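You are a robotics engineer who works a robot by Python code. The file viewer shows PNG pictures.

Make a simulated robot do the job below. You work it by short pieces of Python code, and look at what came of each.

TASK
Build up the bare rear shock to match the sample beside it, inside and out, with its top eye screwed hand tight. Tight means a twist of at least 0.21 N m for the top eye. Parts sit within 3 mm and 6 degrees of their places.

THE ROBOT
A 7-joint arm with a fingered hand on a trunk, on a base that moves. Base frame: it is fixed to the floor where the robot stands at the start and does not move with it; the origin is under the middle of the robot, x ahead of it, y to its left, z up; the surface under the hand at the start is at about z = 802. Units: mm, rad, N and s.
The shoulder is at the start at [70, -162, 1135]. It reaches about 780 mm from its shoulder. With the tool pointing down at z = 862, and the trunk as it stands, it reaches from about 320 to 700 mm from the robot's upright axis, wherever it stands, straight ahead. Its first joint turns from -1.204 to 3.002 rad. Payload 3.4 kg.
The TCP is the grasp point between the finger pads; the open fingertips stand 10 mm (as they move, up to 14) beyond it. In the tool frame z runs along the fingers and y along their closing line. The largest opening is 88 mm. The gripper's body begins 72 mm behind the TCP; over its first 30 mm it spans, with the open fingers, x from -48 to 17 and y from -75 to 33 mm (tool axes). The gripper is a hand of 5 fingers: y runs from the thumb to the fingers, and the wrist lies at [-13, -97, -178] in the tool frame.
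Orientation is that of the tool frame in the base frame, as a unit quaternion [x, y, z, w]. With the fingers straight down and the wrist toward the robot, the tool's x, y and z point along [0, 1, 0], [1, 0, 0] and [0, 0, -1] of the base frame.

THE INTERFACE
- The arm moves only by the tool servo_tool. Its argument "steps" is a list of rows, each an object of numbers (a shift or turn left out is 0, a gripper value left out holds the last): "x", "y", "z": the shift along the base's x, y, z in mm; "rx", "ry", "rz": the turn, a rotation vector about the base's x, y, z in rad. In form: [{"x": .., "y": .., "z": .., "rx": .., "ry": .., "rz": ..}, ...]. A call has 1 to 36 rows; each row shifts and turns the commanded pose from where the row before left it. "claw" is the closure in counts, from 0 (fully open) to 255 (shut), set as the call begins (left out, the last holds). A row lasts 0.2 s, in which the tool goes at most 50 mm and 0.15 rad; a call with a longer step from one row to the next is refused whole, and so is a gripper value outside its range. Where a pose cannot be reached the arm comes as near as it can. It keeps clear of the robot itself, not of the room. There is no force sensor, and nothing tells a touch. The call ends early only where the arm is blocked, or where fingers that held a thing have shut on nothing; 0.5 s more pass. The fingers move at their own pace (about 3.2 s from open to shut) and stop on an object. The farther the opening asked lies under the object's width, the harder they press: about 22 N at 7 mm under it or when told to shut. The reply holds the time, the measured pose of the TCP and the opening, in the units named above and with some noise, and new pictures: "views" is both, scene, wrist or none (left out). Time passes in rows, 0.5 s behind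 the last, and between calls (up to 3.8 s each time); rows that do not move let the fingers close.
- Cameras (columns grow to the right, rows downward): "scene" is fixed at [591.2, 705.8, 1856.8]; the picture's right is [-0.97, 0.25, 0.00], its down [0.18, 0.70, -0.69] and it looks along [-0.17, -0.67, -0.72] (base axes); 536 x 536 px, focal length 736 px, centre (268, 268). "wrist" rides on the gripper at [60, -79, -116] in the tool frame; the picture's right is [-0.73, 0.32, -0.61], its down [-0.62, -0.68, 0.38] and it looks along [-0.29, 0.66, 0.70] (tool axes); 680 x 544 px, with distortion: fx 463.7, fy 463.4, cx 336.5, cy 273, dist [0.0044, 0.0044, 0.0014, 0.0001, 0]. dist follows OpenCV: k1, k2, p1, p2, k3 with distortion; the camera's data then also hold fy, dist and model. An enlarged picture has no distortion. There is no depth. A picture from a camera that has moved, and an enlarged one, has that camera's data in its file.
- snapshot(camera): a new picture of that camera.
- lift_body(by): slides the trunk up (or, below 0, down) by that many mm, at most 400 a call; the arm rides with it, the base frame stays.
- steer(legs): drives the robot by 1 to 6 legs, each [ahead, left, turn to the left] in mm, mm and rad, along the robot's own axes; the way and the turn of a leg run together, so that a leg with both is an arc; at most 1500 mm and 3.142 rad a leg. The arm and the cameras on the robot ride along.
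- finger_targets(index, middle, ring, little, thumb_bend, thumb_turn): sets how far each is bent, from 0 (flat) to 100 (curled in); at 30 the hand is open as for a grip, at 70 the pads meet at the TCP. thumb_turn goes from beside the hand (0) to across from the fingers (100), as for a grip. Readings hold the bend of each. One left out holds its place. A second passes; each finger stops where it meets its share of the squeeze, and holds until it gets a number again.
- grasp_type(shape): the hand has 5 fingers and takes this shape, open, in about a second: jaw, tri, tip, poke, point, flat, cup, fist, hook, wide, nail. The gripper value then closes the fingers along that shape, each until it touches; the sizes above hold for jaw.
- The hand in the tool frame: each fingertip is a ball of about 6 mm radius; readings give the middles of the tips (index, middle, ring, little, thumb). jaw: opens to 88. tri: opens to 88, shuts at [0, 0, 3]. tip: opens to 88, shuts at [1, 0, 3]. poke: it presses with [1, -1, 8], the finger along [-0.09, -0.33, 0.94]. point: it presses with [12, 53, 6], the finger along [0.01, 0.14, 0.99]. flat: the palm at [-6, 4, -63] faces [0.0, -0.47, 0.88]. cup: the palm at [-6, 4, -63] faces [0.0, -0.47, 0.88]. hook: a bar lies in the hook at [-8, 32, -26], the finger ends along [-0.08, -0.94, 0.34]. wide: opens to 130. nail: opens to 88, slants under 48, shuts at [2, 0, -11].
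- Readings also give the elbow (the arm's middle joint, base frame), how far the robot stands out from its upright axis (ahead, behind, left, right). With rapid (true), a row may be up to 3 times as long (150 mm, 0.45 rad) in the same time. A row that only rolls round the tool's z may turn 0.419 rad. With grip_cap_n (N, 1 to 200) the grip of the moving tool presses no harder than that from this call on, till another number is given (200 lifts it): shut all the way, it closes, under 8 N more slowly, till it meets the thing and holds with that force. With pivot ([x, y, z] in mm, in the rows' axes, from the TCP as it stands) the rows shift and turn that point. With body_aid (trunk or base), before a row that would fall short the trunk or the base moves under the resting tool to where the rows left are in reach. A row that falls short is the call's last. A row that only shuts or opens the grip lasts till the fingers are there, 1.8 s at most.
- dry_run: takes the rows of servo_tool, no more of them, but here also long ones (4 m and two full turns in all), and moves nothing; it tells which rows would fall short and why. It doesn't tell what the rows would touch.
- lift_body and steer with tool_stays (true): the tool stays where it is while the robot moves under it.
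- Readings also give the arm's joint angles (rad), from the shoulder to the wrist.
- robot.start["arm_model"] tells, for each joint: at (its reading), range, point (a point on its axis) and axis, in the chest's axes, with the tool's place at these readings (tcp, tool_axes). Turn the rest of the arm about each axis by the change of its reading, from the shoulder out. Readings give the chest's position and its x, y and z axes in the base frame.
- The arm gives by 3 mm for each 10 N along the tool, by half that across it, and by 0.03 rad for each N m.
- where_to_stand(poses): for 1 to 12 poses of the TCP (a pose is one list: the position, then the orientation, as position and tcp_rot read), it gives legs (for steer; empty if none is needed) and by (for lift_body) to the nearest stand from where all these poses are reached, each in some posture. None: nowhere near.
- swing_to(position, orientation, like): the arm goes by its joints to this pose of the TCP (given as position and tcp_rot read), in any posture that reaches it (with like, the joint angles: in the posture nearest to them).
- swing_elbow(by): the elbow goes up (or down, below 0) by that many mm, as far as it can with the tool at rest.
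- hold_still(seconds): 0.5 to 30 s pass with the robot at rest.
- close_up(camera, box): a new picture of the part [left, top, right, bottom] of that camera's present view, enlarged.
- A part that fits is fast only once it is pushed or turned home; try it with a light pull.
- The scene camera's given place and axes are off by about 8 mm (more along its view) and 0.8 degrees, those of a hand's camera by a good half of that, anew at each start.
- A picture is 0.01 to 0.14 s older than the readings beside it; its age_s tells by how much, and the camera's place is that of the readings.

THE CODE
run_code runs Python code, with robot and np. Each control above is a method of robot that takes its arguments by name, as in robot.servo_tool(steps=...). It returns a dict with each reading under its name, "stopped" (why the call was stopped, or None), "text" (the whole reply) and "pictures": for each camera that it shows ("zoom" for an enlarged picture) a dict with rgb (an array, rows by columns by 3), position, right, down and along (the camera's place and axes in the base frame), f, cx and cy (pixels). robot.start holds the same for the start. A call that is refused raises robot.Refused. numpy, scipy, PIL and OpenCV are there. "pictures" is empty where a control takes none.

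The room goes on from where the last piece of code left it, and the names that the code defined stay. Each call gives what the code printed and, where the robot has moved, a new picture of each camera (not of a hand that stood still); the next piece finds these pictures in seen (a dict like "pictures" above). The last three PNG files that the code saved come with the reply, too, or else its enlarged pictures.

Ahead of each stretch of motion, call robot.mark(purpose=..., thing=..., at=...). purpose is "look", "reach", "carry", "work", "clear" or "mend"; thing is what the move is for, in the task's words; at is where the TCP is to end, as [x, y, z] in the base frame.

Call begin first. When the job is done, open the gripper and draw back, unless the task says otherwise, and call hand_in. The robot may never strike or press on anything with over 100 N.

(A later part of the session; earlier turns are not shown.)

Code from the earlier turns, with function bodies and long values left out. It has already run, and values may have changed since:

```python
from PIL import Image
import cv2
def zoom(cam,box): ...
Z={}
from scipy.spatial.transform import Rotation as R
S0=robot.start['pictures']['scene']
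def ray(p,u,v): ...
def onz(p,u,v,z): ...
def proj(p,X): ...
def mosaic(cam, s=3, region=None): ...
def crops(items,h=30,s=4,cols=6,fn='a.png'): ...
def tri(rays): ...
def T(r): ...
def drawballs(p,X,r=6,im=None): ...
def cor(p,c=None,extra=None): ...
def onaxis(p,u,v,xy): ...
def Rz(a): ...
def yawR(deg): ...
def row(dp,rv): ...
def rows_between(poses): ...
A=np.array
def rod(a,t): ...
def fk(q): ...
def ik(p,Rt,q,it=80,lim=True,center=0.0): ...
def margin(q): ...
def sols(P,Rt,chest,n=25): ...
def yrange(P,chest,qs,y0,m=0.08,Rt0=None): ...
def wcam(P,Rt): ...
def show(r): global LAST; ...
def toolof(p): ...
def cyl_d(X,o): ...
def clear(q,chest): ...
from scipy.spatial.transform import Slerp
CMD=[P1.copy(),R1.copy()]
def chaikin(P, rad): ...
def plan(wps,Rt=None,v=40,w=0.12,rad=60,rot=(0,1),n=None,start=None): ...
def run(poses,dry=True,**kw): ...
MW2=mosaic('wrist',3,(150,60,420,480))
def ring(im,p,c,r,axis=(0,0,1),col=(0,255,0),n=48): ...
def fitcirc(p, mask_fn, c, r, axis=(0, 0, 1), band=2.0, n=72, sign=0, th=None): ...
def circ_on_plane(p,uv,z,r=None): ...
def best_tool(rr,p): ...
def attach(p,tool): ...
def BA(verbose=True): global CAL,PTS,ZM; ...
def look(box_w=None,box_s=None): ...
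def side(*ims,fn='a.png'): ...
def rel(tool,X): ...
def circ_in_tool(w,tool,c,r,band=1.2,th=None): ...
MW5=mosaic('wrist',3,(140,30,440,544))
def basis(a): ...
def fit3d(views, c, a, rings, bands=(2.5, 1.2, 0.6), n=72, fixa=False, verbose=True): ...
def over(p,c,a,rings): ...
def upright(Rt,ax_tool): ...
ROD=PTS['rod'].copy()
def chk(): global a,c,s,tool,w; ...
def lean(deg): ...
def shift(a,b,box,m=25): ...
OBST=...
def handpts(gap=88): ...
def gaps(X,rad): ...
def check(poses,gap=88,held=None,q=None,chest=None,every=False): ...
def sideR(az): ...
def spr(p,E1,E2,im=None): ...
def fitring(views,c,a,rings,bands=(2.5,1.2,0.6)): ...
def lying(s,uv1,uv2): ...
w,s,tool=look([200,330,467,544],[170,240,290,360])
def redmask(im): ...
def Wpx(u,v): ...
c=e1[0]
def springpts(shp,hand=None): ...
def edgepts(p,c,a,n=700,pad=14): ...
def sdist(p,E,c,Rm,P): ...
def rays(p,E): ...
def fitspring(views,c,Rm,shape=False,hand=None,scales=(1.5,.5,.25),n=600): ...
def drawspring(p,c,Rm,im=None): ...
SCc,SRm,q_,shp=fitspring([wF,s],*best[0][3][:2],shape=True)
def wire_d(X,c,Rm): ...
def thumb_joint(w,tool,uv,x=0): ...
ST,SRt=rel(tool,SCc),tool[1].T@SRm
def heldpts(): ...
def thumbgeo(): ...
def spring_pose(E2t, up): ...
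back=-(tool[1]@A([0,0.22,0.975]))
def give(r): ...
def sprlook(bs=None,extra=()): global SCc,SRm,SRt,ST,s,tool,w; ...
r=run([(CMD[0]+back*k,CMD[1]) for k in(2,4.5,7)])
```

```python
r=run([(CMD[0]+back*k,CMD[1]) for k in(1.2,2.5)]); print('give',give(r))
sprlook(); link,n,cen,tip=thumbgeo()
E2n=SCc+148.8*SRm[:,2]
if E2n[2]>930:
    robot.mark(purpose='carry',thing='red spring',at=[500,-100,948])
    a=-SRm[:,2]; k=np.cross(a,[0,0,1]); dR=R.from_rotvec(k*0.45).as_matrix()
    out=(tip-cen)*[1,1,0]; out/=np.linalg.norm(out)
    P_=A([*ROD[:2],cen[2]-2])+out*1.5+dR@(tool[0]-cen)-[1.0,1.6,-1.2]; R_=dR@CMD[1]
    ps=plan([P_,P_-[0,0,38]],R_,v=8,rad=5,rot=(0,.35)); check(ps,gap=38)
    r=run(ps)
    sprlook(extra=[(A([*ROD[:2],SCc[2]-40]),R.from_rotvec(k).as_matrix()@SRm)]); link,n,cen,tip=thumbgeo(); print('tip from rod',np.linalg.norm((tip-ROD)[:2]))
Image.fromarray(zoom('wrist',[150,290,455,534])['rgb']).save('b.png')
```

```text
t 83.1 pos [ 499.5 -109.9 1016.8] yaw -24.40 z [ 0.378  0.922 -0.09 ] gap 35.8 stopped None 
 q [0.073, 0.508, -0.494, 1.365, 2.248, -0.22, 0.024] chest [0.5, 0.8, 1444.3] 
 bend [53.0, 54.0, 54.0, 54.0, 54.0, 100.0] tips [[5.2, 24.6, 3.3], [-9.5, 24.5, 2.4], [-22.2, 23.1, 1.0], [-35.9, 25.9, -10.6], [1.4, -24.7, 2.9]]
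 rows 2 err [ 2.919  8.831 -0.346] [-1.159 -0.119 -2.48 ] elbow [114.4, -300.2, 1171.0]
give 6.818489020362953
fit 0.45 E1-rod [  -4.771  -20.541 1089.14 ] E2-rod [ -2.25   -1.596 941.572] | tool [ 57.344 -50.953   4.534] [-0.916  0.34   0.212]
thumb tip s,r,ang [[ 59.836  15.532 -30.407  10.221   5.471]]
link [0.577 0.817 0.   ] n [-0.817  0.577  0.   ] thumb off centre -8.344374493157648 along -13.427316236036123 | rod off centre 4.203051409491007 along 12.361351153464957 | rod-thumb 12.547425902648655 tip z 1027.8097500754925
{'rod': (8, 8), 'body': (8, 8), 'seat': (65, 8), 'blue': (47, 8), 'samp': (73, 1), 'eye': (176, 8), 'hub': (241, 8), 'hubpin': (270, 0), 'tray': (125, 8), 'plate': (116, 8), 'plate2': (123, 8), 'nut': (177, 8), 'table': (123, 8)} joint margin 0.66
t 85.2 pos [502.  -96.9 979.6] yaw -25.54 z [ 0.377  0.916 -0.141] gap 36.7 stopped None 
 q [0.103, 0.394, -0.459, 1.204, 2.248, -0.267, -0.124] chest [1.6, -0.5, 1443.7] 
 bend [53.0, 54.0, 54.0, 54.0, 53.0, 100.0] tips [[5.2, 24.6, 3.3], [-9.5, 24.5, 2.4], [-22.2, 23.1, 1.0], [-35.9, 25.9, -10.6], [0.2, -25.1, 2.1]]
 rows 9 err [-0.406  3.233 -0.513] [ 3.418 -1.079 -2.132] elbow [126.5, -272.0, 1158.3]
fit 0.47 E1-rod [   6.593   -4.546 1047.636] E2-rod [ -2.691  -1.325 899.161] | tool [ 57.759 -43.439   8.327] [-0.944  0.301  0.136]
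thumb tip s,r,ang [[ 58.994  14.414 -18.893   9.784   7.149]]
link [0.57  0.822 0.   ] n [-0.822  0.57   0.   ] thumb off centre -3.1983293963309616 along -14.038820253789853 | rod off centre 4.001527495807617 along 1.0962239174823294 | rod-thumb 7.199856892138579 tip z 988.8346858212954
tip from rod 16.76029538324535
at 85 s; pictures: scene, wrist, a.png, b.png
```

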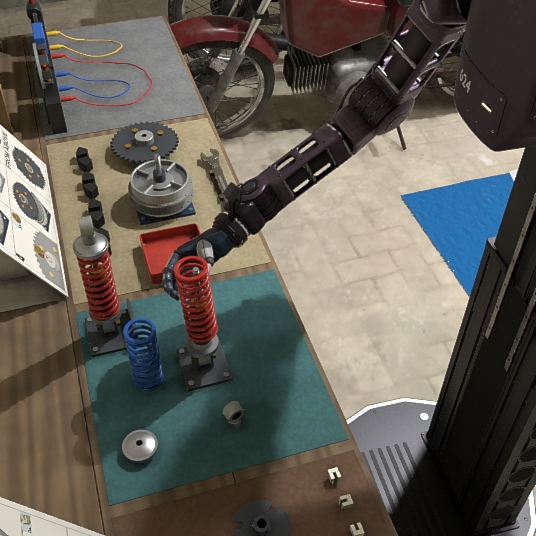

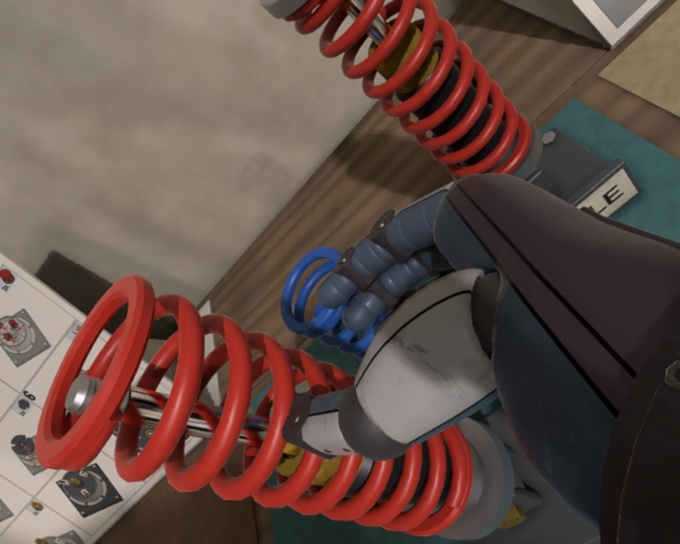

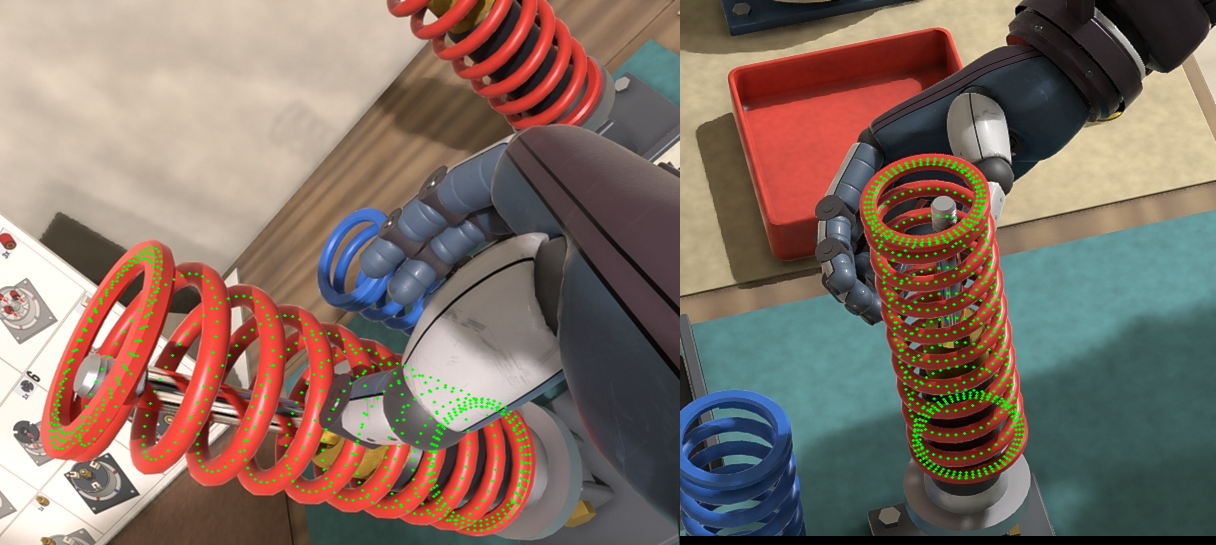

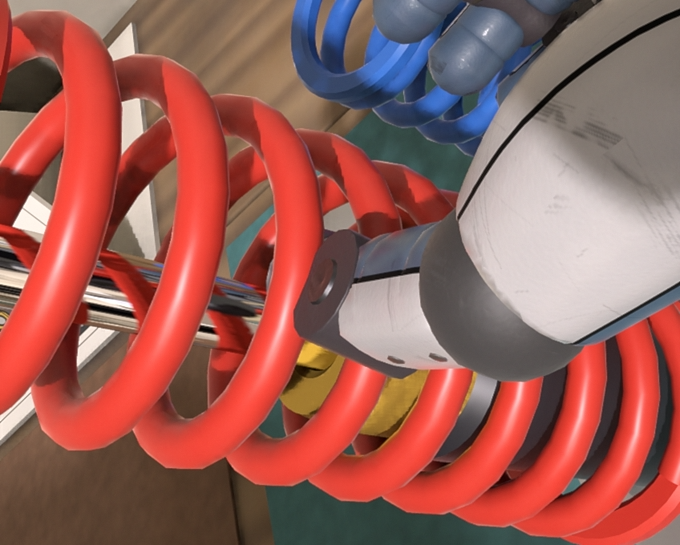

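```python
P_=CMD[0]+n*2.5-link*4.0+[0,0,-3]
ps=plan([P_,P_-[0,0,20]],v=6,rad=3); check(ps,gap=38)
r=run(ps)
sprlook(); link,n,cen,tip=thumbgeo(); print('tip from rod',np.linalg.norm((tip-ROD)[:2]))
side(zoom('wrist',[250,330,520,544])['rgb'],zoom('scene',[170,310,235,375])['rgb'],fn='b.png')
```

```text
{'rod': (9, 0), 'body': (0, 3), 'seat': (45, 6), 'blue': (43, 6), 'samp': (74, 0), 'eye': (165, 6), 'hub': (231, 6), 'hubpin': (270, 6), 'tray': (106, 6), 'plate': (95, 6), 'plate2': (100, 6), 'nut': (155, 6), 'table': (100, 6)} joint margin 0.66
t 87.1 pos [498.7 -99.9 956.8] yaw -25.54 z [ 0.377  0.916 -0.141] gap 37.3 stopped None 
 q [0.105, 0.309, -0.353, 1.063, 2.253, -0.382, -0.251] chest [1.3, -0.3, 1443.7] 
 bend [53.0, 54.0, 54.0, 54.0, 53.0, 100.0] tips [[5.2, 24.6, 3.3], [-9.5, 24.5, 2.4], [-22.2, 23.1, 1.0], [-35.9, 25.9, -10.6], [0.8, -26.6, 4.2]]
 rows 7 err [ 0.628  2.093 -0.313] [ 3.418 -1.079 -2.132] elbow [127.3, -246.7, 1151.9]
fit 0.42 E1-rod [  -1.171   -7.05  1026.831] E2-rod [ -1.523   0.582 878.228] | tool [ 58.348 -47.508   6.481] [-0.922  0.34   0.186]
thumb tip s,r,ang [[ 59.737  13.62  -19.248  10.864   7.397]]
link [0.54  0.842 0.   ] n [-0.842  0.54   0.   ] thumb off centre -2.181879572034409 along -13.581654059909347 | rod off centre 0.9512043338644353 along 3.9268027129661096 | rod-thumb 3.1330839058988444 tip z 966.5468297385894
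tip from rod 17.7865756493219
at 87 s; pictures: scene, wrist, a.png, b.png
```

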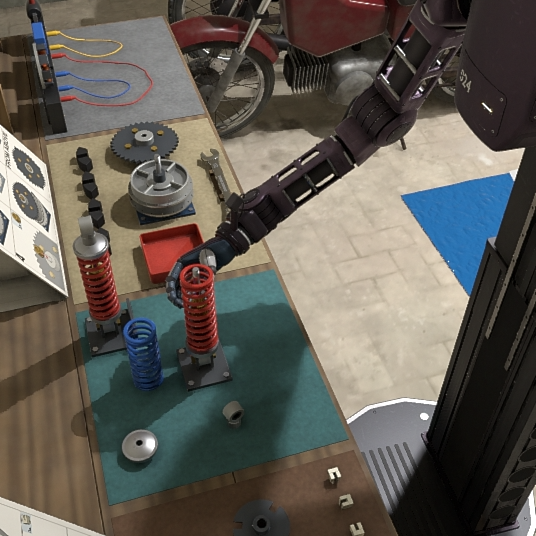

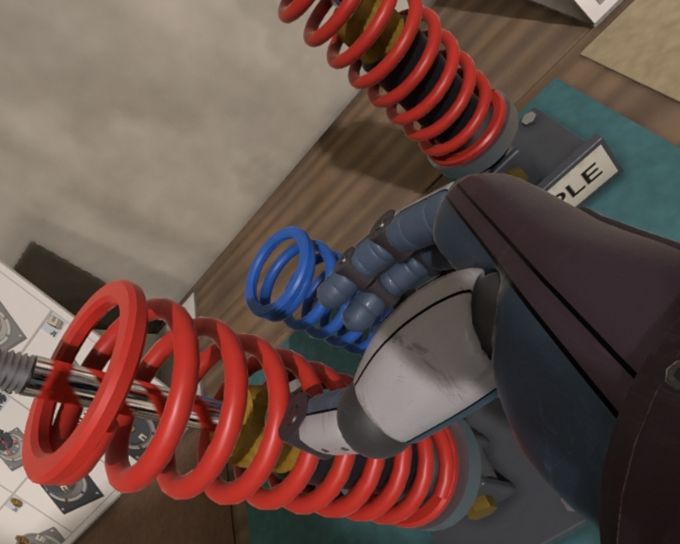

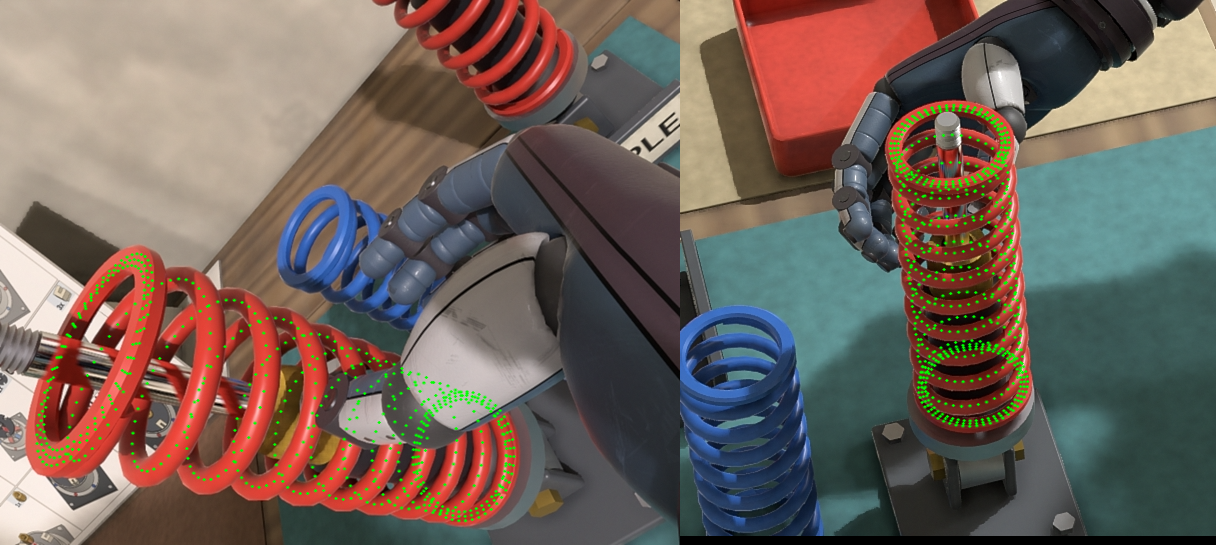

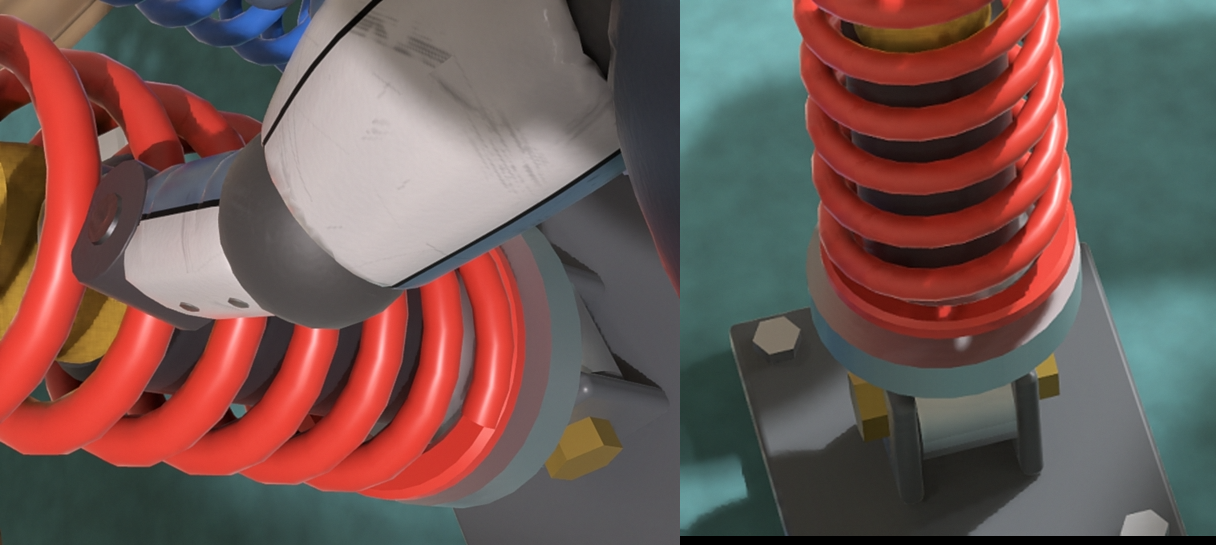

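```python
r=run(plan([CMD[0]+[0,0,-5.5]],v=3))
robot.mark(purpose='clear',thing='red spring',at=(CMD[0]-link*28).tolist())
r=run(plan([CMD[0]-link*28],v=5))
sprlook(extra=[(A([*ROD[:2],1021]),upright(SRm,A([0,0,-1.])))]); link,n,cen,tip=thumbgeo(); print('tip from rod',np.linalg.norm((tip-ROD)[:2]))
side(zoom('wrist',[200,330,470,544])['rgb'],zoom('scene',[170,310,235,375])['rgb'],fn='b.png')
```

```text
t 87.9 pos [497.7 -99.6 951.1] yaw -25.40 z [ 0.376  0.917 -0.137] gap 37.7 stopped None 
 q [0.113, 0.291, -0.333, 1.025, 2.257, -0.408, -0.276] chest [-1.4, -2.7, 1443.0] 
 bend [53.0, 54.0, 54.0, 54.0, 53.0, 99.0] tips [[5.2, 24.6, 3.3], [-9.5, 24.5, 2.4], [-22.2, 23.1, 1.0], [-35.9, 25.9, -10.6], [2.4, -25.9, 3.0]]
 rows 2 err [-0.372  2.393 -0.513] [ 8.051  0.098 -1.066] elbow [129.7, -241.0, 1152.2]
t 90.8 pos [ 484.2 -123.5  951.5] yaw -25.53 z [ 0.377  0.916 -0.139] gap 36.4 stopped None 
 q [0.065, 0.335, -0.3, 1.059, 2.264, -0.445, -0.272] chest [-1.2, -3.1, 1442.9] 
 bend [53.0, 54.0, 54.0, 54.0, 54.0, 100.0] tips [[5.2, 24.6, 3.3], [-9.5, 24.5, 2.4], [-22.2, 23.1, 1.0], [-35.9, 25.9, -10.6], [-0.6, -24.9, 2.7]]
 rows 8 err [ 1.248  2.06  -0.113] [ 5.739  0.434 -2.591] elbow [115.6, -254.5, 1149.4]
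fit 0.46 E1-rod [  -0.63    -0.175 1021.444] E2-rod [ -0.576   0.234 872.645] | tool [ 64.289 -47.556  41.009] [-0.92   0.364  0.143]
thumb tip s,r,ang [[ 62.489  47.819 -17.451  25.878  22.793]]
link [0.566 0.824 0.   ] n [-0.824  0.566  0.   ] thumb off centre -7.261977391752005 along -47.26560651306306 | rod off centre -0.49938024521312535 along 0.34524727210436496 | rod-thumb 6.762597146538883 tip z 958.8296339668963
tip from rod 48.088731718760975
at 91 s; pictures: scene, wrist, a.png, b.png
```

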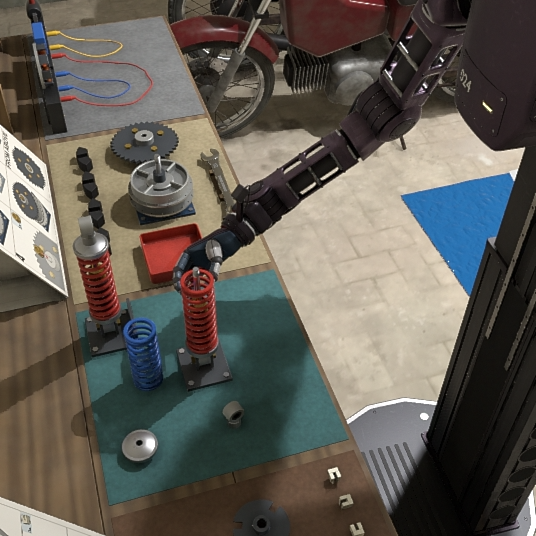

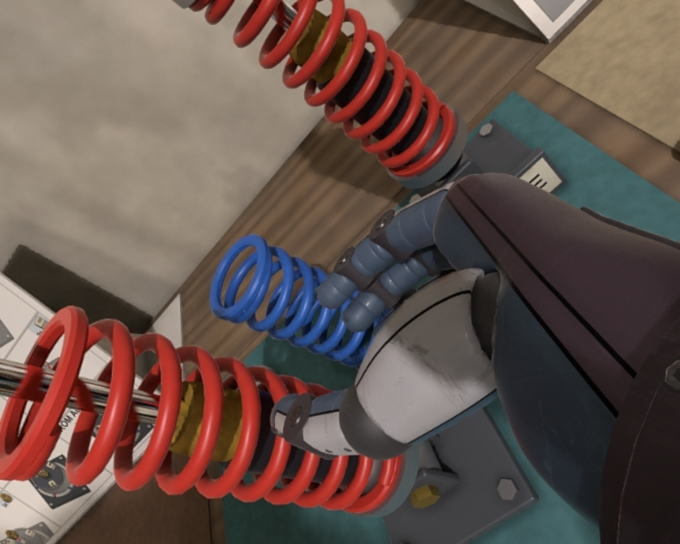

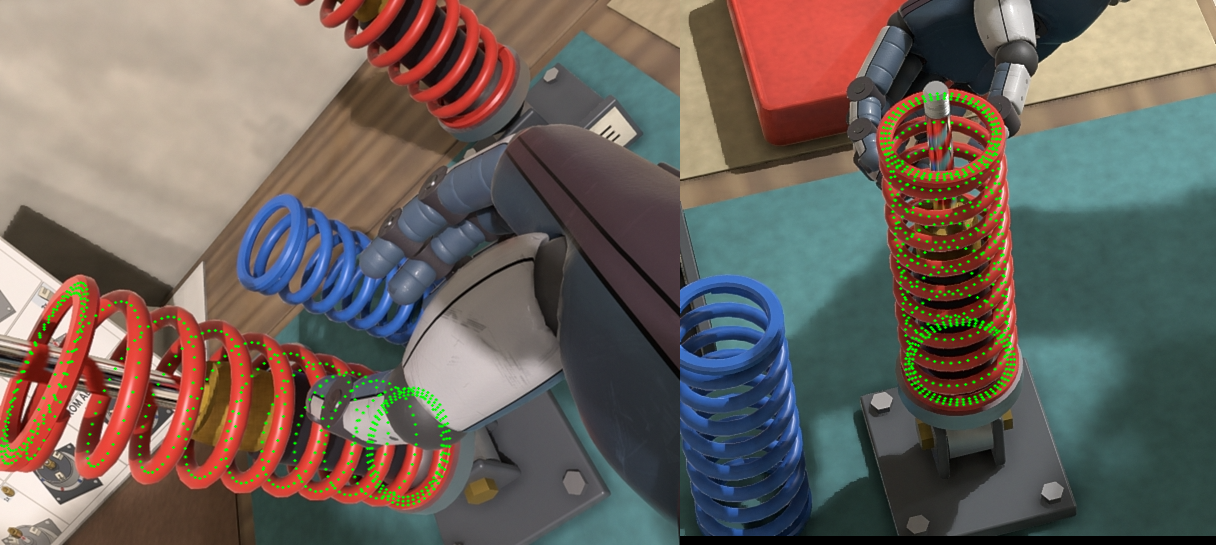

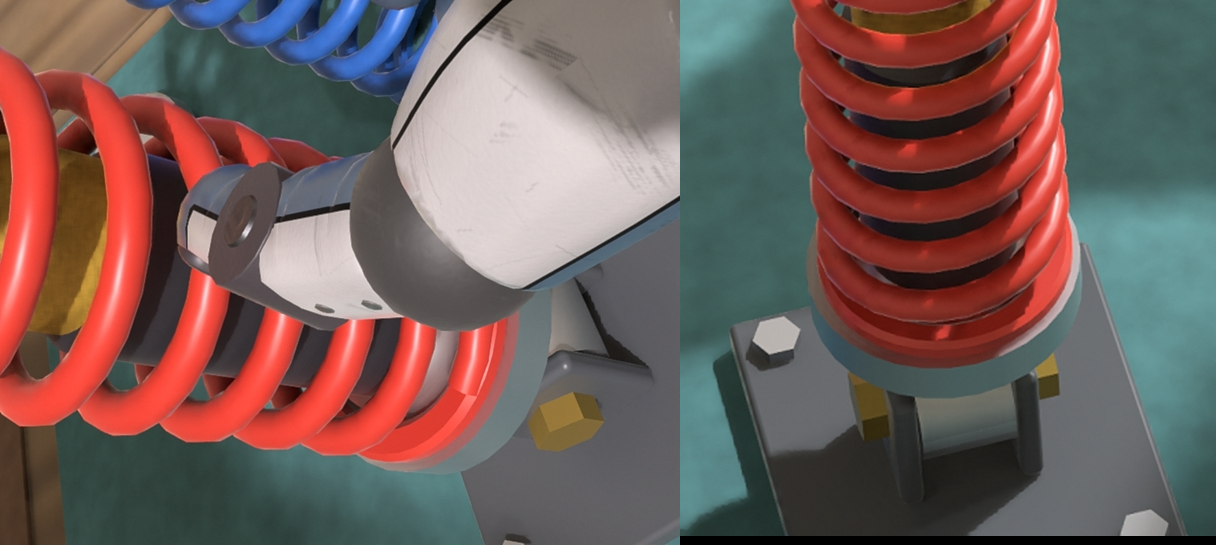

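```python
CC=PTS['caphole'].copy(); CC[2]=818
CR=[(6.4,5.5),(0,27.3),(-0.8,28),(-8.5,28),(-16,17)]
ims=[]
for p,box in((cor(MW5),(960,120,1300,470)),(cor(MW2),(870,690,1190,1030)),(cor(Z['cap']),(90,100,450,450))):
    im=over(p,CC,[0,0,1],CR)[box[1]:box[3],box[0]:box[2]]; ims.append(cv2.resize(im,None,fx=1.7,fy=1.7,interpolation=cv2.INTER_CUBIC))
side(*ims)
OBST['spring']=(ROD[:2],26,1022)
for k in('body','seat','plate','plate2','nut','hubpin'): OBST.pop(k,None)
ch0=A(LAST['chest position'])
for y in(-15,-22):
    Rc=yawR(y)
    pa=plan([[480,-135,1105],[CC[0],CC[1],1100]],Rc,v=40,w=0.14,rad=45,rot=(0.05,0.9)); print(len(pa))
    q=check(pa,gap=38,every=(y==-15))
    print(robot.dry_run(steps=rows_between([tuple(CMD)]+pa))['text'].split('\n')[0])
    for dn in(200,215):
        q2=check(plan([[CC[0],CC[1],817]],v=20,start=(pa[-1][0]-[0,0,dn],Rc)),gap=70,q=q,chest=ch0-[0,0,dn]); print(q2)
```

```text
15
0 [ 483. -126.  961.] [ 0.05  0.36 -0.3   1.13  2.21 -0.42 -0.19] e 0.0000 [ 110. -264. 1153.] spring 18
1 [ 482. -127.  981.] [ 0.04  0.46 -0.41  1.28  2.13 -0.29 -0.02] e 0.0000 [ 105. -291. 1163.] spring 19
2 [ 482. -129. 1010.] [ 0.26  0.79 -0.96  1.5   2.06  0.09  0.37] e 0.0000 [ 145. -366. 1222.] spring 21
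3 [ 481. -131. 1039.] [ 0.78  0.95 -1.65  1.69  2.37  0.38  0.33] e 0.0000 [ 208. -398. 1298.] spring 31
4 [ 481. -132. 1068.] [ 1.14  0.97 -2.03  1.84  2.66  0.5   0.15] e 0.0000 [ 240. -404. 1352.] rod 51
5 [ 487. -124. 1095.] [ 1.52  0.86 -2.4   1.94  2.84  0.62  0.13] e 0.0000 [ 284. -383. 1411.] rod 58
6 [ 502. -102. 1104.] [ 1.73  0.61 -2.57  1.95  2.86  0.69  0.2 ] e 0.2232 [ 332. -326. 1462.] rod 53
7 [ 518.  -77. 1104.] [ 1.82  0.41 -2.57  1.95  2.86  0.74  0.18] e 0.5275 [ 355. -270. 1493.] rod 49
8 [ 534.  -53. 1103.] [ 1.9   0.22 -2.57  1.95  2.86  0.76  0.16] e 0.7859 [ 365. -213. 1519.] rod 56
9 [ 550.  -29. 1102.] [ 1.98  0.02 -2.57  1.95  2.86  0.75  0.18] e 1.0320 [ 361. -152. 1545.] rod 73
10 [ 566.   -4. 1102.] [ 2.12 -0.26 -2.57  1.95  2.86  0.64  0.42] e 1.2712 [ 331.  -67. 1578.] rod 95
11 [ 582.   20. 1101.] [ 2.26 -0.4  -2.57  1.72  2.86  0.18  0.98] e 1.1941 [ 298.  -27. 1602.] spring 116
12 [ 598.   45. 1101.] [ 1.73 -0.24 -2.57  1.15  1.43 -0.69  1.94] e 0.2771 [ 365.  -73. 1466.] spring 138
13 [ 609.   61. 1100.] [ 1.5  -0.1  -2.19  0.99  1.11 -0.98  1.72] e 0.0000 [ 372. -107. 1406.] spring 155
14 [ 615.   69. 1100.] [ 1.44 -0.11 -2.07  0.91  1.04 -1.03  1.64] e 0.0000 [ 368. -103. 1389.] spring 163
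{'rod': (39, 0), 'blue': (71, 0), 'samp': (71, 8), 'eye': (185, 0), 'hub': (220, 0), 'tray': (97, 0), 'spring': (18, 0), 'table': (104, 0)} joint margin 0.00
every row is in reach
{'rod': (31, 4), 'blue': (64, 6), 'samp': (161, 6), 'eye': (84, 6), 'hub': (409, 3), 'tray': (288, 6), 'spring': (25, 5), 'table': (4, 6)} joint margin 0.16
[ 1.116 -0.244 -1.79   0.451  0.74  -0.902  1.422]
{'rod': (24, 3), 'blue': (64, 5), 'samp': (161, 5), 'eye': (84, 5), 'hub': (401, 3), 'tray': (279, 5), 'spring': (17, 5), 'table': (4, 5)} joint margin 0.21
[ 1.171 -0.19  -1.837  0.592  0.775 -0.96   1.483]
15
5 [ 487. -124. 1095.] [ 1.56  0.82 -2.47  1.95  2.86  0.67  0.19] e 0.0098 [ 293. -375. 1419.] rod 58
6 [ 502. -102. 1104.] [ 1.75  0.58 -2.57  1.98  2.86  0.74  0.24] e 0.3194 [ 336. -318. 1468.] rod 53
7 [ 518.  -77. 1104.] [ 1.84  0.38 -2.57  1.98  2.86  0.79  0.22] e 0.6159 [ 357. -263. 1498.] rod 50
8 [ 534.  -53. 1103.] [ 1.9   0.2  -2.57  1.98  2.86  0.82  0.18] e 0.8642 [ 365. -209. 1521.] rod 57
9 [ 550.  -29. 1102.] [ 1.97  0.02 -2.57  1.98  2.86  0.82  0.17] e 1.1033 [ 362. -152. 1543.] rod 75
10 [ 566.   -4. 1102.] [ 2.11 -0.25 -2.57  1.99  2.86  0.72  0.36] e 1.3528 [ 334.  -71. 1575.] rod 95
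11 [ 582.   20. 1101.] [ 2.31 -0.4  -2.57  1.73  2.86  0.17  1.06] e 1.2308 [ 291.  -27. 1612.] spring 118
12 [ 598.   45. 1101.] [ 1.67 -0.23 -2.57  1.07  1.42 -0.84  1.95] e 0.0072 [ 367.  -78. 1447.] spring 141
{'rod': (39, 0), 'blue': (71, 0), 'samp': (74, 8), 'eye': (185, 0), 'hub': (220, 0), 'tray': (97, 0), 'spring': (18, 0), 'table': (104, 0)} joint margin 0.00
every row is in reach
6 [615.  69. 817.] [ 1.09 -0.37 -1.77  0.2   0.77 -0.89  1.42] e 0.0074 [ 312.  -24. 1109.] table 4
{'rod': (42, 3), 'blue': (62, 2), 'samp': (156, 0), 'eye': (85, 6), 'hub': (423, 2), 'tray': (289, 6), 'spring': (39, 4), 'table': (4, 6)} joint margin 0.03
[ 1.088 -0.372 -1.769  0.2    0.769 -0.891  1.415]
{'rod': (37, 2), 'blue': (62, 1), 'samp': (156, 0), 'eye': (85, 5), 'hub': (415, 2), 'tray': (289, 5), 'spring': (30, 4), 'table': (4, 5)} joint margin 0.13
[ 1.15  -0.276 -1.828  0.433  0.797 -0.991  1.516]
at 91 s; pictures: scene, wrist, a.png
```

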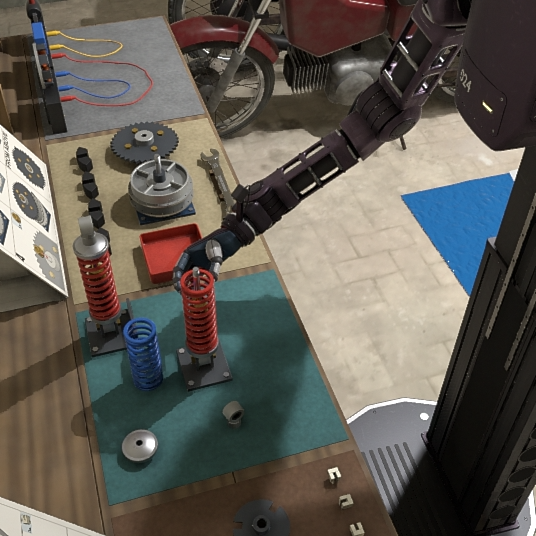

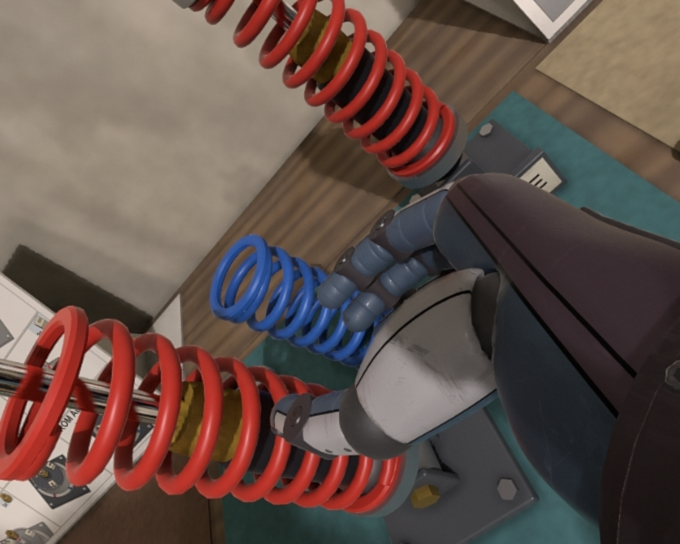

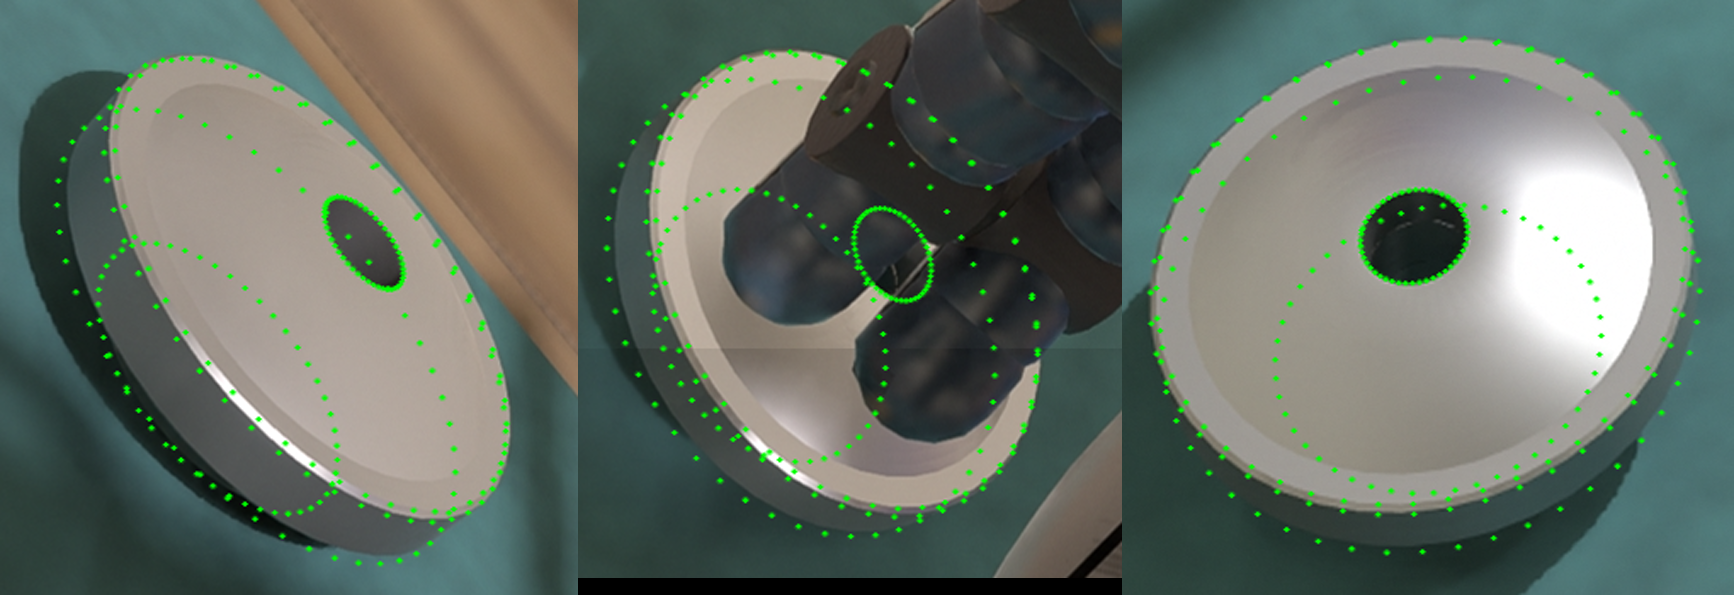

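```python
def plan2(wps,Rs,us,v=40,w=0.14,rad=45,start=None):
    st=start or CMD
    C=chaikin([st[0]]+list(wps),rad); d=np.r_[0,np.cumsum(np.linalg.norm(np.diff(C,axis=0),axis=1))]
    sl=Slerp([0]+list(us),R.from_matrix([st[1]]+list(Rs))); U=np.linspace(0,1,800)
    P=np.stack([np.interp(U*d[-1],d,C[:,k]) for k in range(3)],1); Q=sl(np.minimum(U,us[-1]))
    cost=np.r_[0,np.cumsum(np.maximum(np.linalg.norm(np.diff(P,axis=0),axis=1)/v,(Q[1:]*Q[:-1].inv()).magnitude()/w))]
    N=int(np.ceil(cost[-1]))+2; sp=np.minimum(1,np.minimum(np.arange(1,N+1),np.arange(N,0,-1))/3.); u=np.interp(np.cumsum(sp)/sp.sum()*cost[-1],cost,U)
    return [(A([np.interp(x,U,P[:,k]) for k in range(3)]),sl(min(x,us[-1])).as_matrix()) for x in u]
Rc=yawR(-20)
pa=plan2([[474,-140,1095],[CC[0],CC[1],1095]],[yawR(45),Rc],[0.27,0.97],rad=50); print(len(pa))
q=check(pa,gap=38,every=True)
print(robot.dry_run(steps=rows_between([tuple(CMD)]+pa))['text'].split('\n')[0])
```

```text
25
0 [ 483. -126.  954.] [ 0.07  0.35 -0.29  1.08  2.21 -0.46 -0.25] e 0.0000 [ 116. -260. 1153.] spring 18
1 [ 483. -126.  959.] [ 0.08  0.38 -0.32  1.11  2.14 -0.46 -0.24] e 0.0000 [ 118. -269. 1156.] spring 20
2 [ 482. -127.  965.] [ 0.09  0.43 -0.37  1.15  2.07 -0.46 -0.22] e 0.0000 [ 122. -283. 1163.] spring 22
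3 [ 482. -128.  972.] [ 0.12  0.49 -0.43  1.2   2.   -0.46 -0.21] e 0.0000 [ 127. -298. 1170.] spring 25
4 [ 481. -128.  979.] [ 0.15  0.55 -0.49  1.25  1.93 -0.45 -0.19] e 0.0000 [ 134. -312. 1180.] spring 28
5 [ 481. -129.  986.] [ 0.19  0.61 -0.56  1.3   1.85 -0.45 -0.16] e 0.0000 [ 142. -326. 1190.] spring 28
6 [ 480. -130.  993.] [ 0.24  0.66 -0.63  1.35  1.76 -0.45 -0.12] e 0.0000 [ 151. -339. 1202.] spring 26
7 [ 480. -130. 1000.] [ 0.29  0.71 -0.71  1.4   1.67 -0.45 -0.08] e 0.0000 [ 160. -350. 1214.] spring 24
8 [ 479. -131. 1007.] [ 0.34  0.75 -0.77  1.45  1.56 -0.47 -0.04] e 0.0000 [ 169. -359. 1225.] spring 22
9 [ 479. -132. 1014.] [ 0.4   0.78 -0.83  1.49  1.45 -0.5   0.  ] e 0.0000 [ 177. -365. 1236.] spring 20
10 [ 479. -133. 1021.] [ 0.45  0.81 -0.88  1.54  1.35 -0.54  0.03] e 0.0000 [ 185. -370. 1245.] spring 18
11 [ 478. -133. 1028.] [ 0.5   0.82 -0.92  1.59  1.25 -0.59  0.04] e 0.0000 [ 193. -374. 1253.] spring 17
12 [ 478. -134. 1035.] [ 0.55  0.84 -0.97  1.63  1.17 -0.65  0.04] e 0.0000 [ 200. -376. 1261.] spring 18
13 [ 477. -135. 1042.] [ 0.6   0.84 -1.01  1.68  1.09 -0.7   0.03] e 0.0000 [ 208. -378. 1269.] spring 21
14 [ 477. -135. 1049.] [ 0.66  0.85 -1.06  1.72  1.02 -0.76  0.02] e 0.0000 [ 216. -378. 1276.] spring 24
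15 [ 478. -134. 1068.] [ 0.7   0.87 -1.08  1.81  0.92 -0.84  0.15] e 0.0000 [ 220. -382. 1285.] rod 37
16 [ 489. -118. 1091.] [ 0.76  0.82 -1.09  1.86  0.78 -0.96  0.41] e 0.0000 [ 235. -372. 1287.] rod 44
17 [ 507.  -92. 1095.] [ 0.82  0.72 -1.15  1.83  0.66 -1.05  0.64] e 0.0000 [ 259. -348. 1283.] rod 45
18 [ 524.  -65. 1095.] [ 0.9   0.62 -1.24  1.76  0.56 -1.12  0.85] e 0.0000 [ 284. -320. 1285.] rod 38
19 [ 542.  -39. 1095.] [ 1.    0.51 -1.35  1.66  0.52 -1.18  1.07] e 0.0000 [ 310. -289. 1295.] rod 50
20 [ 560.  -12. 1095.] [ 1.11  0.39 -1.49  1.54  0.53 -1.22  1.28] e 0.0000 [ 335. -253. 1313.] rod 75
21 [ 578.   14. 1095.] [ 1.22  0.25 -1.63  1.37  0.6  -1.23  1.47] e 0.0000 [ 356. -210. 1336.] spring 102
22 [ 596.   41. 1095.] [ 1.3   0.08 -1.76  1.15  0.72 -1.21  1.6 ] e 0.0000 [ 366. -159. 1355.] spring 131
23 [ 607.   58. 1095.] [ 1.33 -0.05 -1.84  0.96  0.83 -1.19  1.65] e 0.0000 [ 365. -119. 1363.] spring 151
24 [ 615.   69. 1095.] [ 1.34 -0.12 -1.88  0.84  0.89 -1.15  1.62] e 0.0000 [ 362.  -99. 1365.] spring 160
{'rod': (30, 14), 'blue': (68, 0), 'samp': (64, 11), 'eye': (180, 0), 'hub': (211, 2), 'tray': (92, 0), 'spring': (17, 11), 'table': (99, 0)} joint margin 0.18
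every row is in reach
at 91 s; pictures: scene, wrist
```

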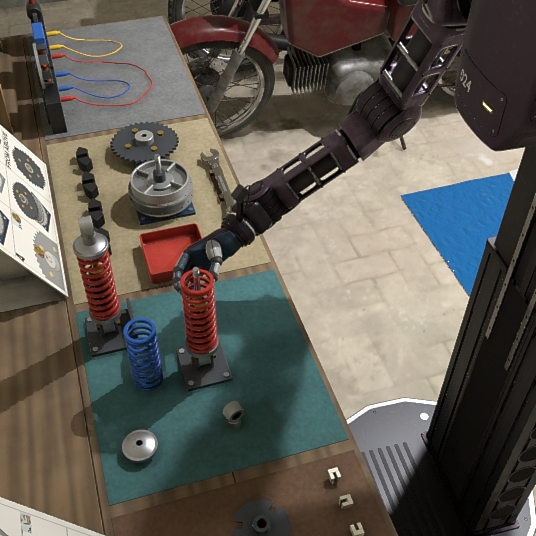

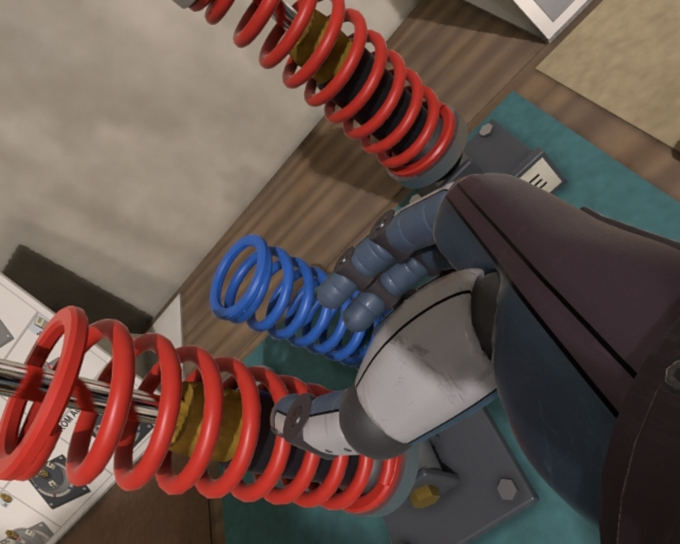

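```python
robot.mark(purpose='reach',thing='spring cap',at=[CC[0],CC[1],817.5])
r=run(pa)
ch0=A(LAST['chest position'])
for dn in(200,215):
    for cen_ in(0,):
        q=A(LAST['joint angles']); out=[]
        for z in(1095-dn,860,840,817):
            q,e=ik(A([CC[0],CC[1],z])-(ch0-[0,0,dn]),Rc,q,center=cen_); out.append((z,round(e,3),round(q[3],2),clear(q,ch0-[0,0,dn])['rod'][0]))
        print(dn,out)
    q2=check(plan([[CC[0],CC[1],817]],v=20,start=(pa[-1][0]-[0,0,dn],Rc)),gap=70,chest=ch0-[0,0,dn]); print(q2)
```

```text
t 97.0 pos [ 616.1   69.3 1094.4] yaw -20.11 z [ 0.  0. -1.] gap 36.4 stopped None 
 q [1.093, -0.113, -1.302, 0.846, 0.37, -1.319, 1.382] chest [1.2, -1.4, 1443.2] 
 bend [53.0, 54.0, 54.0, 54.0, 54.0, 100.0] tips [[5.2, 24.6, 3.3], [-9.5, 24.5, 2.4], [-22.2, 23.1, 1.0], [-35.9, 25.9, -10.6], [-0.3, -24.5, 2.9]]
 rows 25 err [ 1.556  0.375 -0.6  ] [ 0.     0.    -1.916] elbow [343.9, -102.1, 1308.9]
200 [(895, np.float64(0.0), np.float64(0.87), 73), (860, np.float64(0.0), np.float64(0.73), 74), (840, np.float64(0.0), np.float64(0.61), 80), (817, np.float64(0.0), np.float64(0.37), 95)]
{'rod': (30, 1), 'blue': (63, 5), 'samp': (158, 5), 'eye': (85, 5), 'hub': (388, 0), 'tray': (288, 3), 'spring': (27, 3), 'table': (4, 5)} joint margin 0.12
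[ 1.078 -0.285 -1.642  0.374  0.611 -0.953  1.439]
215 [(880, np.float64(0.0), np.float64(0.87), 67), (860, np.float64(0.0), np.float64(0.8), 69), (840, np.float64(0.0), np.float64(0.7), 74), (817, np.float64(0.0), np.float64(0.55), 84)]
{'rod': (23, 0), 'blue': (63, 5), 'samp': (158, 5), 'eye': (85, 5), 'hub': (380, 0), 'tray': (278, 0), 'spring': (19, 3), 'table': (4, 5)} joint margin 0.13
[ 1.125 -0.213 -1.696  0.547  0.652 -1.034  1.502]
at 97 s; pictures: scene, wrist
```

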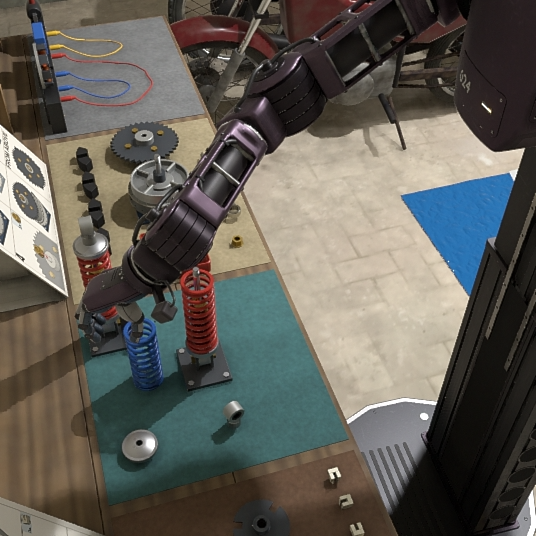

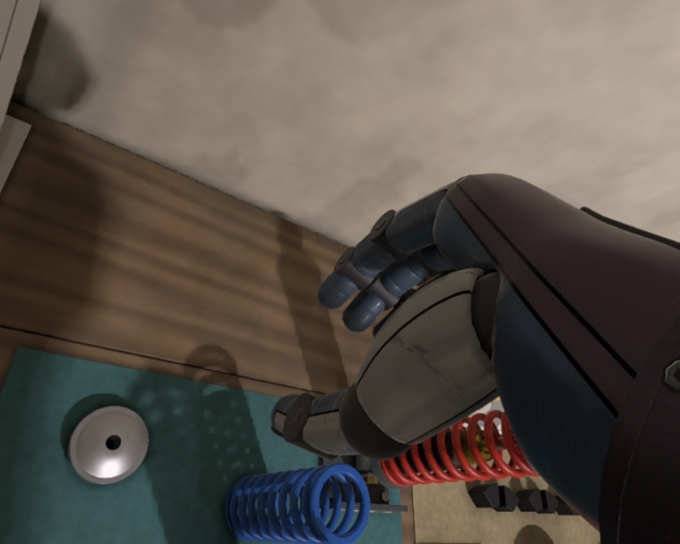

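```python
show(robot.grasp_type(shape='tri'))
r=show(robot.lift_body(by=-208)); CMD[0]=CMD[0]-[0,0,208]
print(clear(A(r['joint angles']),A(r['chest position'])))
r=run(plan([[CC[0]-0.5,CC[1]-0.3,832]],v=20),claw=48,grip_cap_n=7.8)
print(clear(A(r['joint angles']),A(r['chest position'])))
CR=[(6.4,5.5),(0,27.3),(-7.3,28)]
w,s,tool=look([170,240,470,480]); X=A(LAST['fingertips'])[[0,1,4]]@tool[1].T+tool[0]
side(drawballs(w,X,im=over(w,CC,[0,0,1],CR)),drawballs(s,X,im=over(s,CC,[0,0,1],CR)))
C,rr,e=circ_in_tool(w,tool,CC+[0,0,6.4],5.5,band=2); print(C,rr,e,rel(tool,C),rel(tool,CC+[0,0,6.4]))
```

```text
t 97.9 pos [ 616.2   69.3 1094.4] yaw -20.11 z [ 0.  0. -1.] gap 82.5 stopped None 
 q [1.093, -0.113, -1.302, 0.846, 0.37, -1.319, 1.382] chest [1.3, -1.3, 1443.2] 
 bend [31.0, 31.0, 93.0, 94.0, 34.0, 97.0] tips [[7.8, 47.9, 2.8], [-6.8, 49.8, 4.1], [-21.6, -5.9, -44.1], [-30.4, -8.7, -49.3], [-0.3, -49.6, 0.9]]
t 101.1 pos [614.8  71.5 887.4] yaw -20.11 z [ 0.  0. -1.] gap 83.0 stopped None 
 q [1.096, -0.113, -1.311, 0.848, 0.379, -1.319, 1.388] chest [0.7, -1.0, 1235.2] 
 bend [30.0, 30.0, 95.0, 96.0, 34.0, 98.0] tips [[7.6, 49.4, 2.4], [-6.9, 49.3, 3.6], [-20.5, -5.9, -45.5], [-31.0, -7.1, -51.5], [0.7, -51.2, 1.4]]
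{'rod': (72, 231), 'samp': (228, 314)}
t 102.3 pos [615.2  69.6 830.8] yaw -19.95 z [-0.004  0.002 -1.   ] gap 72.1 stopped None 
 q [1.073, -0.206, -1.466, 0.572, 0.457, -1.096, 1.428] chest [0.9, -1.0, 1235.1] 
 bend [38.0, 38.0, 95.0, 96.0, 37.0, 98.0] tips [[7.1, 40.5, 2.7], [-6.5, 42.0, 2.6], [-20.5, -5.9, -45.5], [-31.0, -7.1, -51.5], [0.3, -42.3, 3.1]]
 rows 4 err [ 1.156  0.975 -1.2  ] [2.129 3.932 0.868] elbow [331.6, -68.7, 1097.4]
{'rod': (80, 231), 'samp': (241, 314)}
[615.025  69.204 824.4  ] 5.493408054479305 0.02240946341498473 [-0.895  0.11   6.529] [-1.322 -0.248  6.53 ]
at 102 s; pictures: scene, wrist, a.png
```

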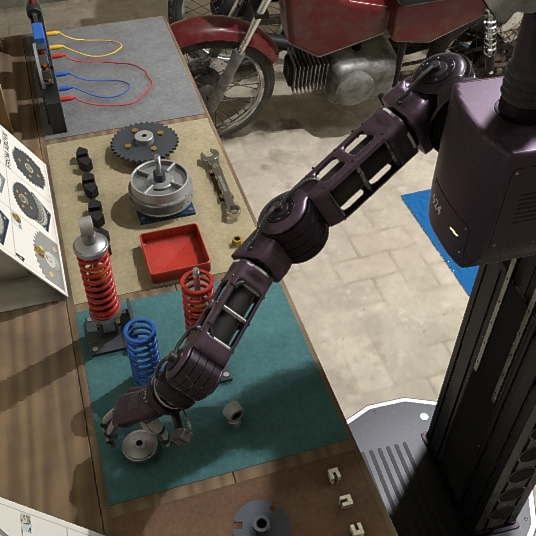

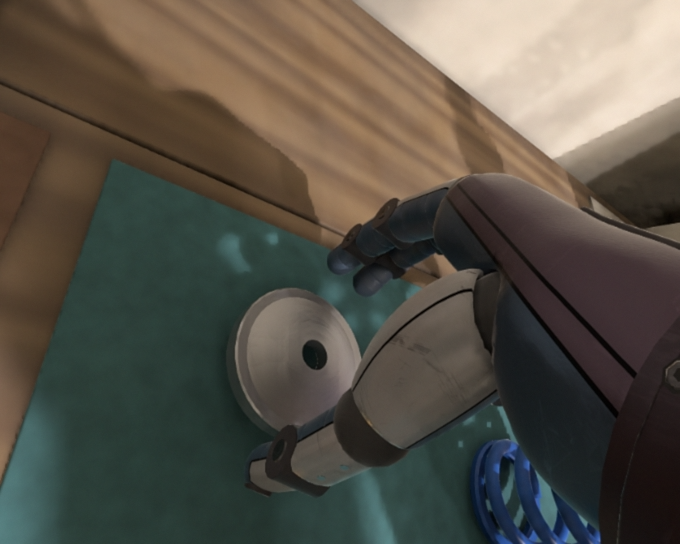

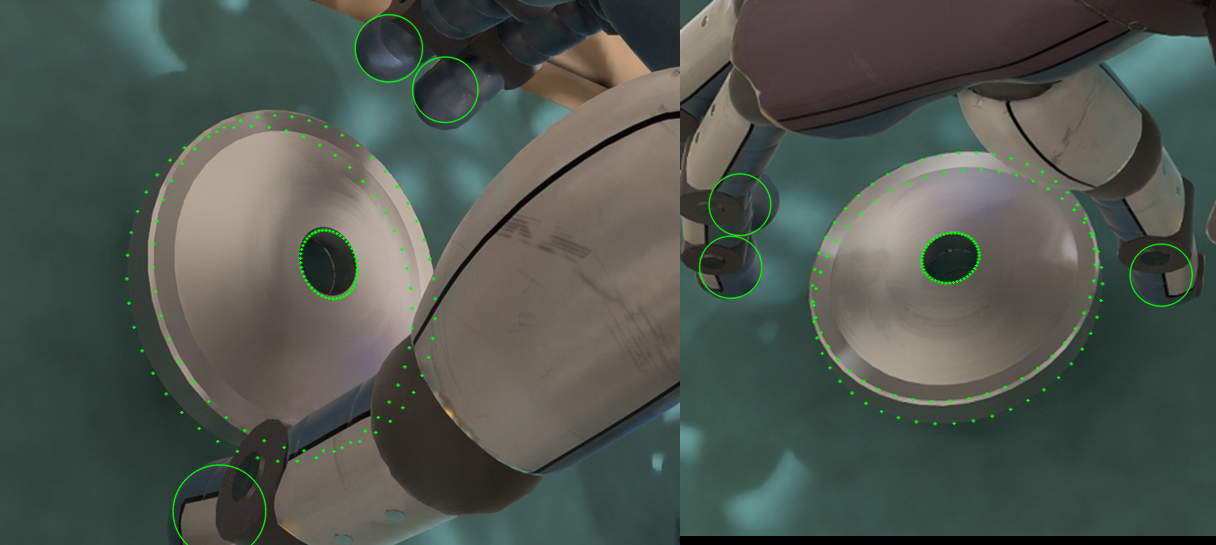

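```python
r=run(plan([CMD[0]+CMD[1]@A([-0.9,0,14.2])],v=7),claw=70)
def caplook(c0,a0=(0,0,1),fixa=False):
    global w,s,tool,c,a
    w,s,tool=look([190,220,490,460]); X=A(LAST['fingertips'])[[0,1,4]]@tool[1].T+tool[0]
    if callable(c0): c0,a0=c0()
    c,a=fit3d([w,s],c0,a0,[(6.4,5.5),(0,24.2)],bands=(2,1,.5),fixa=fixa); print('cap in tool',rel(tool,c),tool[1].T@a,'tips below rim top',(c-X)@a)
    side(drawballs(w,X,im=over(w,c,a,CR)),drawballs(s,X,im=over(s,c,a,CR)))
caplook(CC,fixa=True)
```

```text
t 103.6 pos [613.2  71.6 815.9] yaw -19.95 z [-0.004  0.002 -1.   ] gap 66.6 stopped None 
 q [1.052, -0.253, -1.466, 0.461, 0.447, -1.026, 1.414] chest [0.9, -0.9, 1235.1] 
 bend [41.0, 41.0, 95.0, 96.0, 39.0, 99.0] tips [[7.0, 37.6, 2.3], [-6.9, 37.7, 2.6], [-20.5, -5.9, -45.5], [-31.0, -7.1, -51.5], [-0.1, -37.4, 3.3]]
 rows 4 err [-0.536  3.821 -1.9  ] [2.129 3.932 0.868] elbow [324.1, -55.8, 1096.2]
fit c [614.609  68.52  817.233] axis deg [0. 0.] med 0.178 inl 0.47
cap in tool [-2.273  1.277 -1.547] [ 0.001 -0.004 -1.   ] tips below rim top [3.978 4.299 4.691]
at 104 s; pictures: scene, wrist, a.png
```

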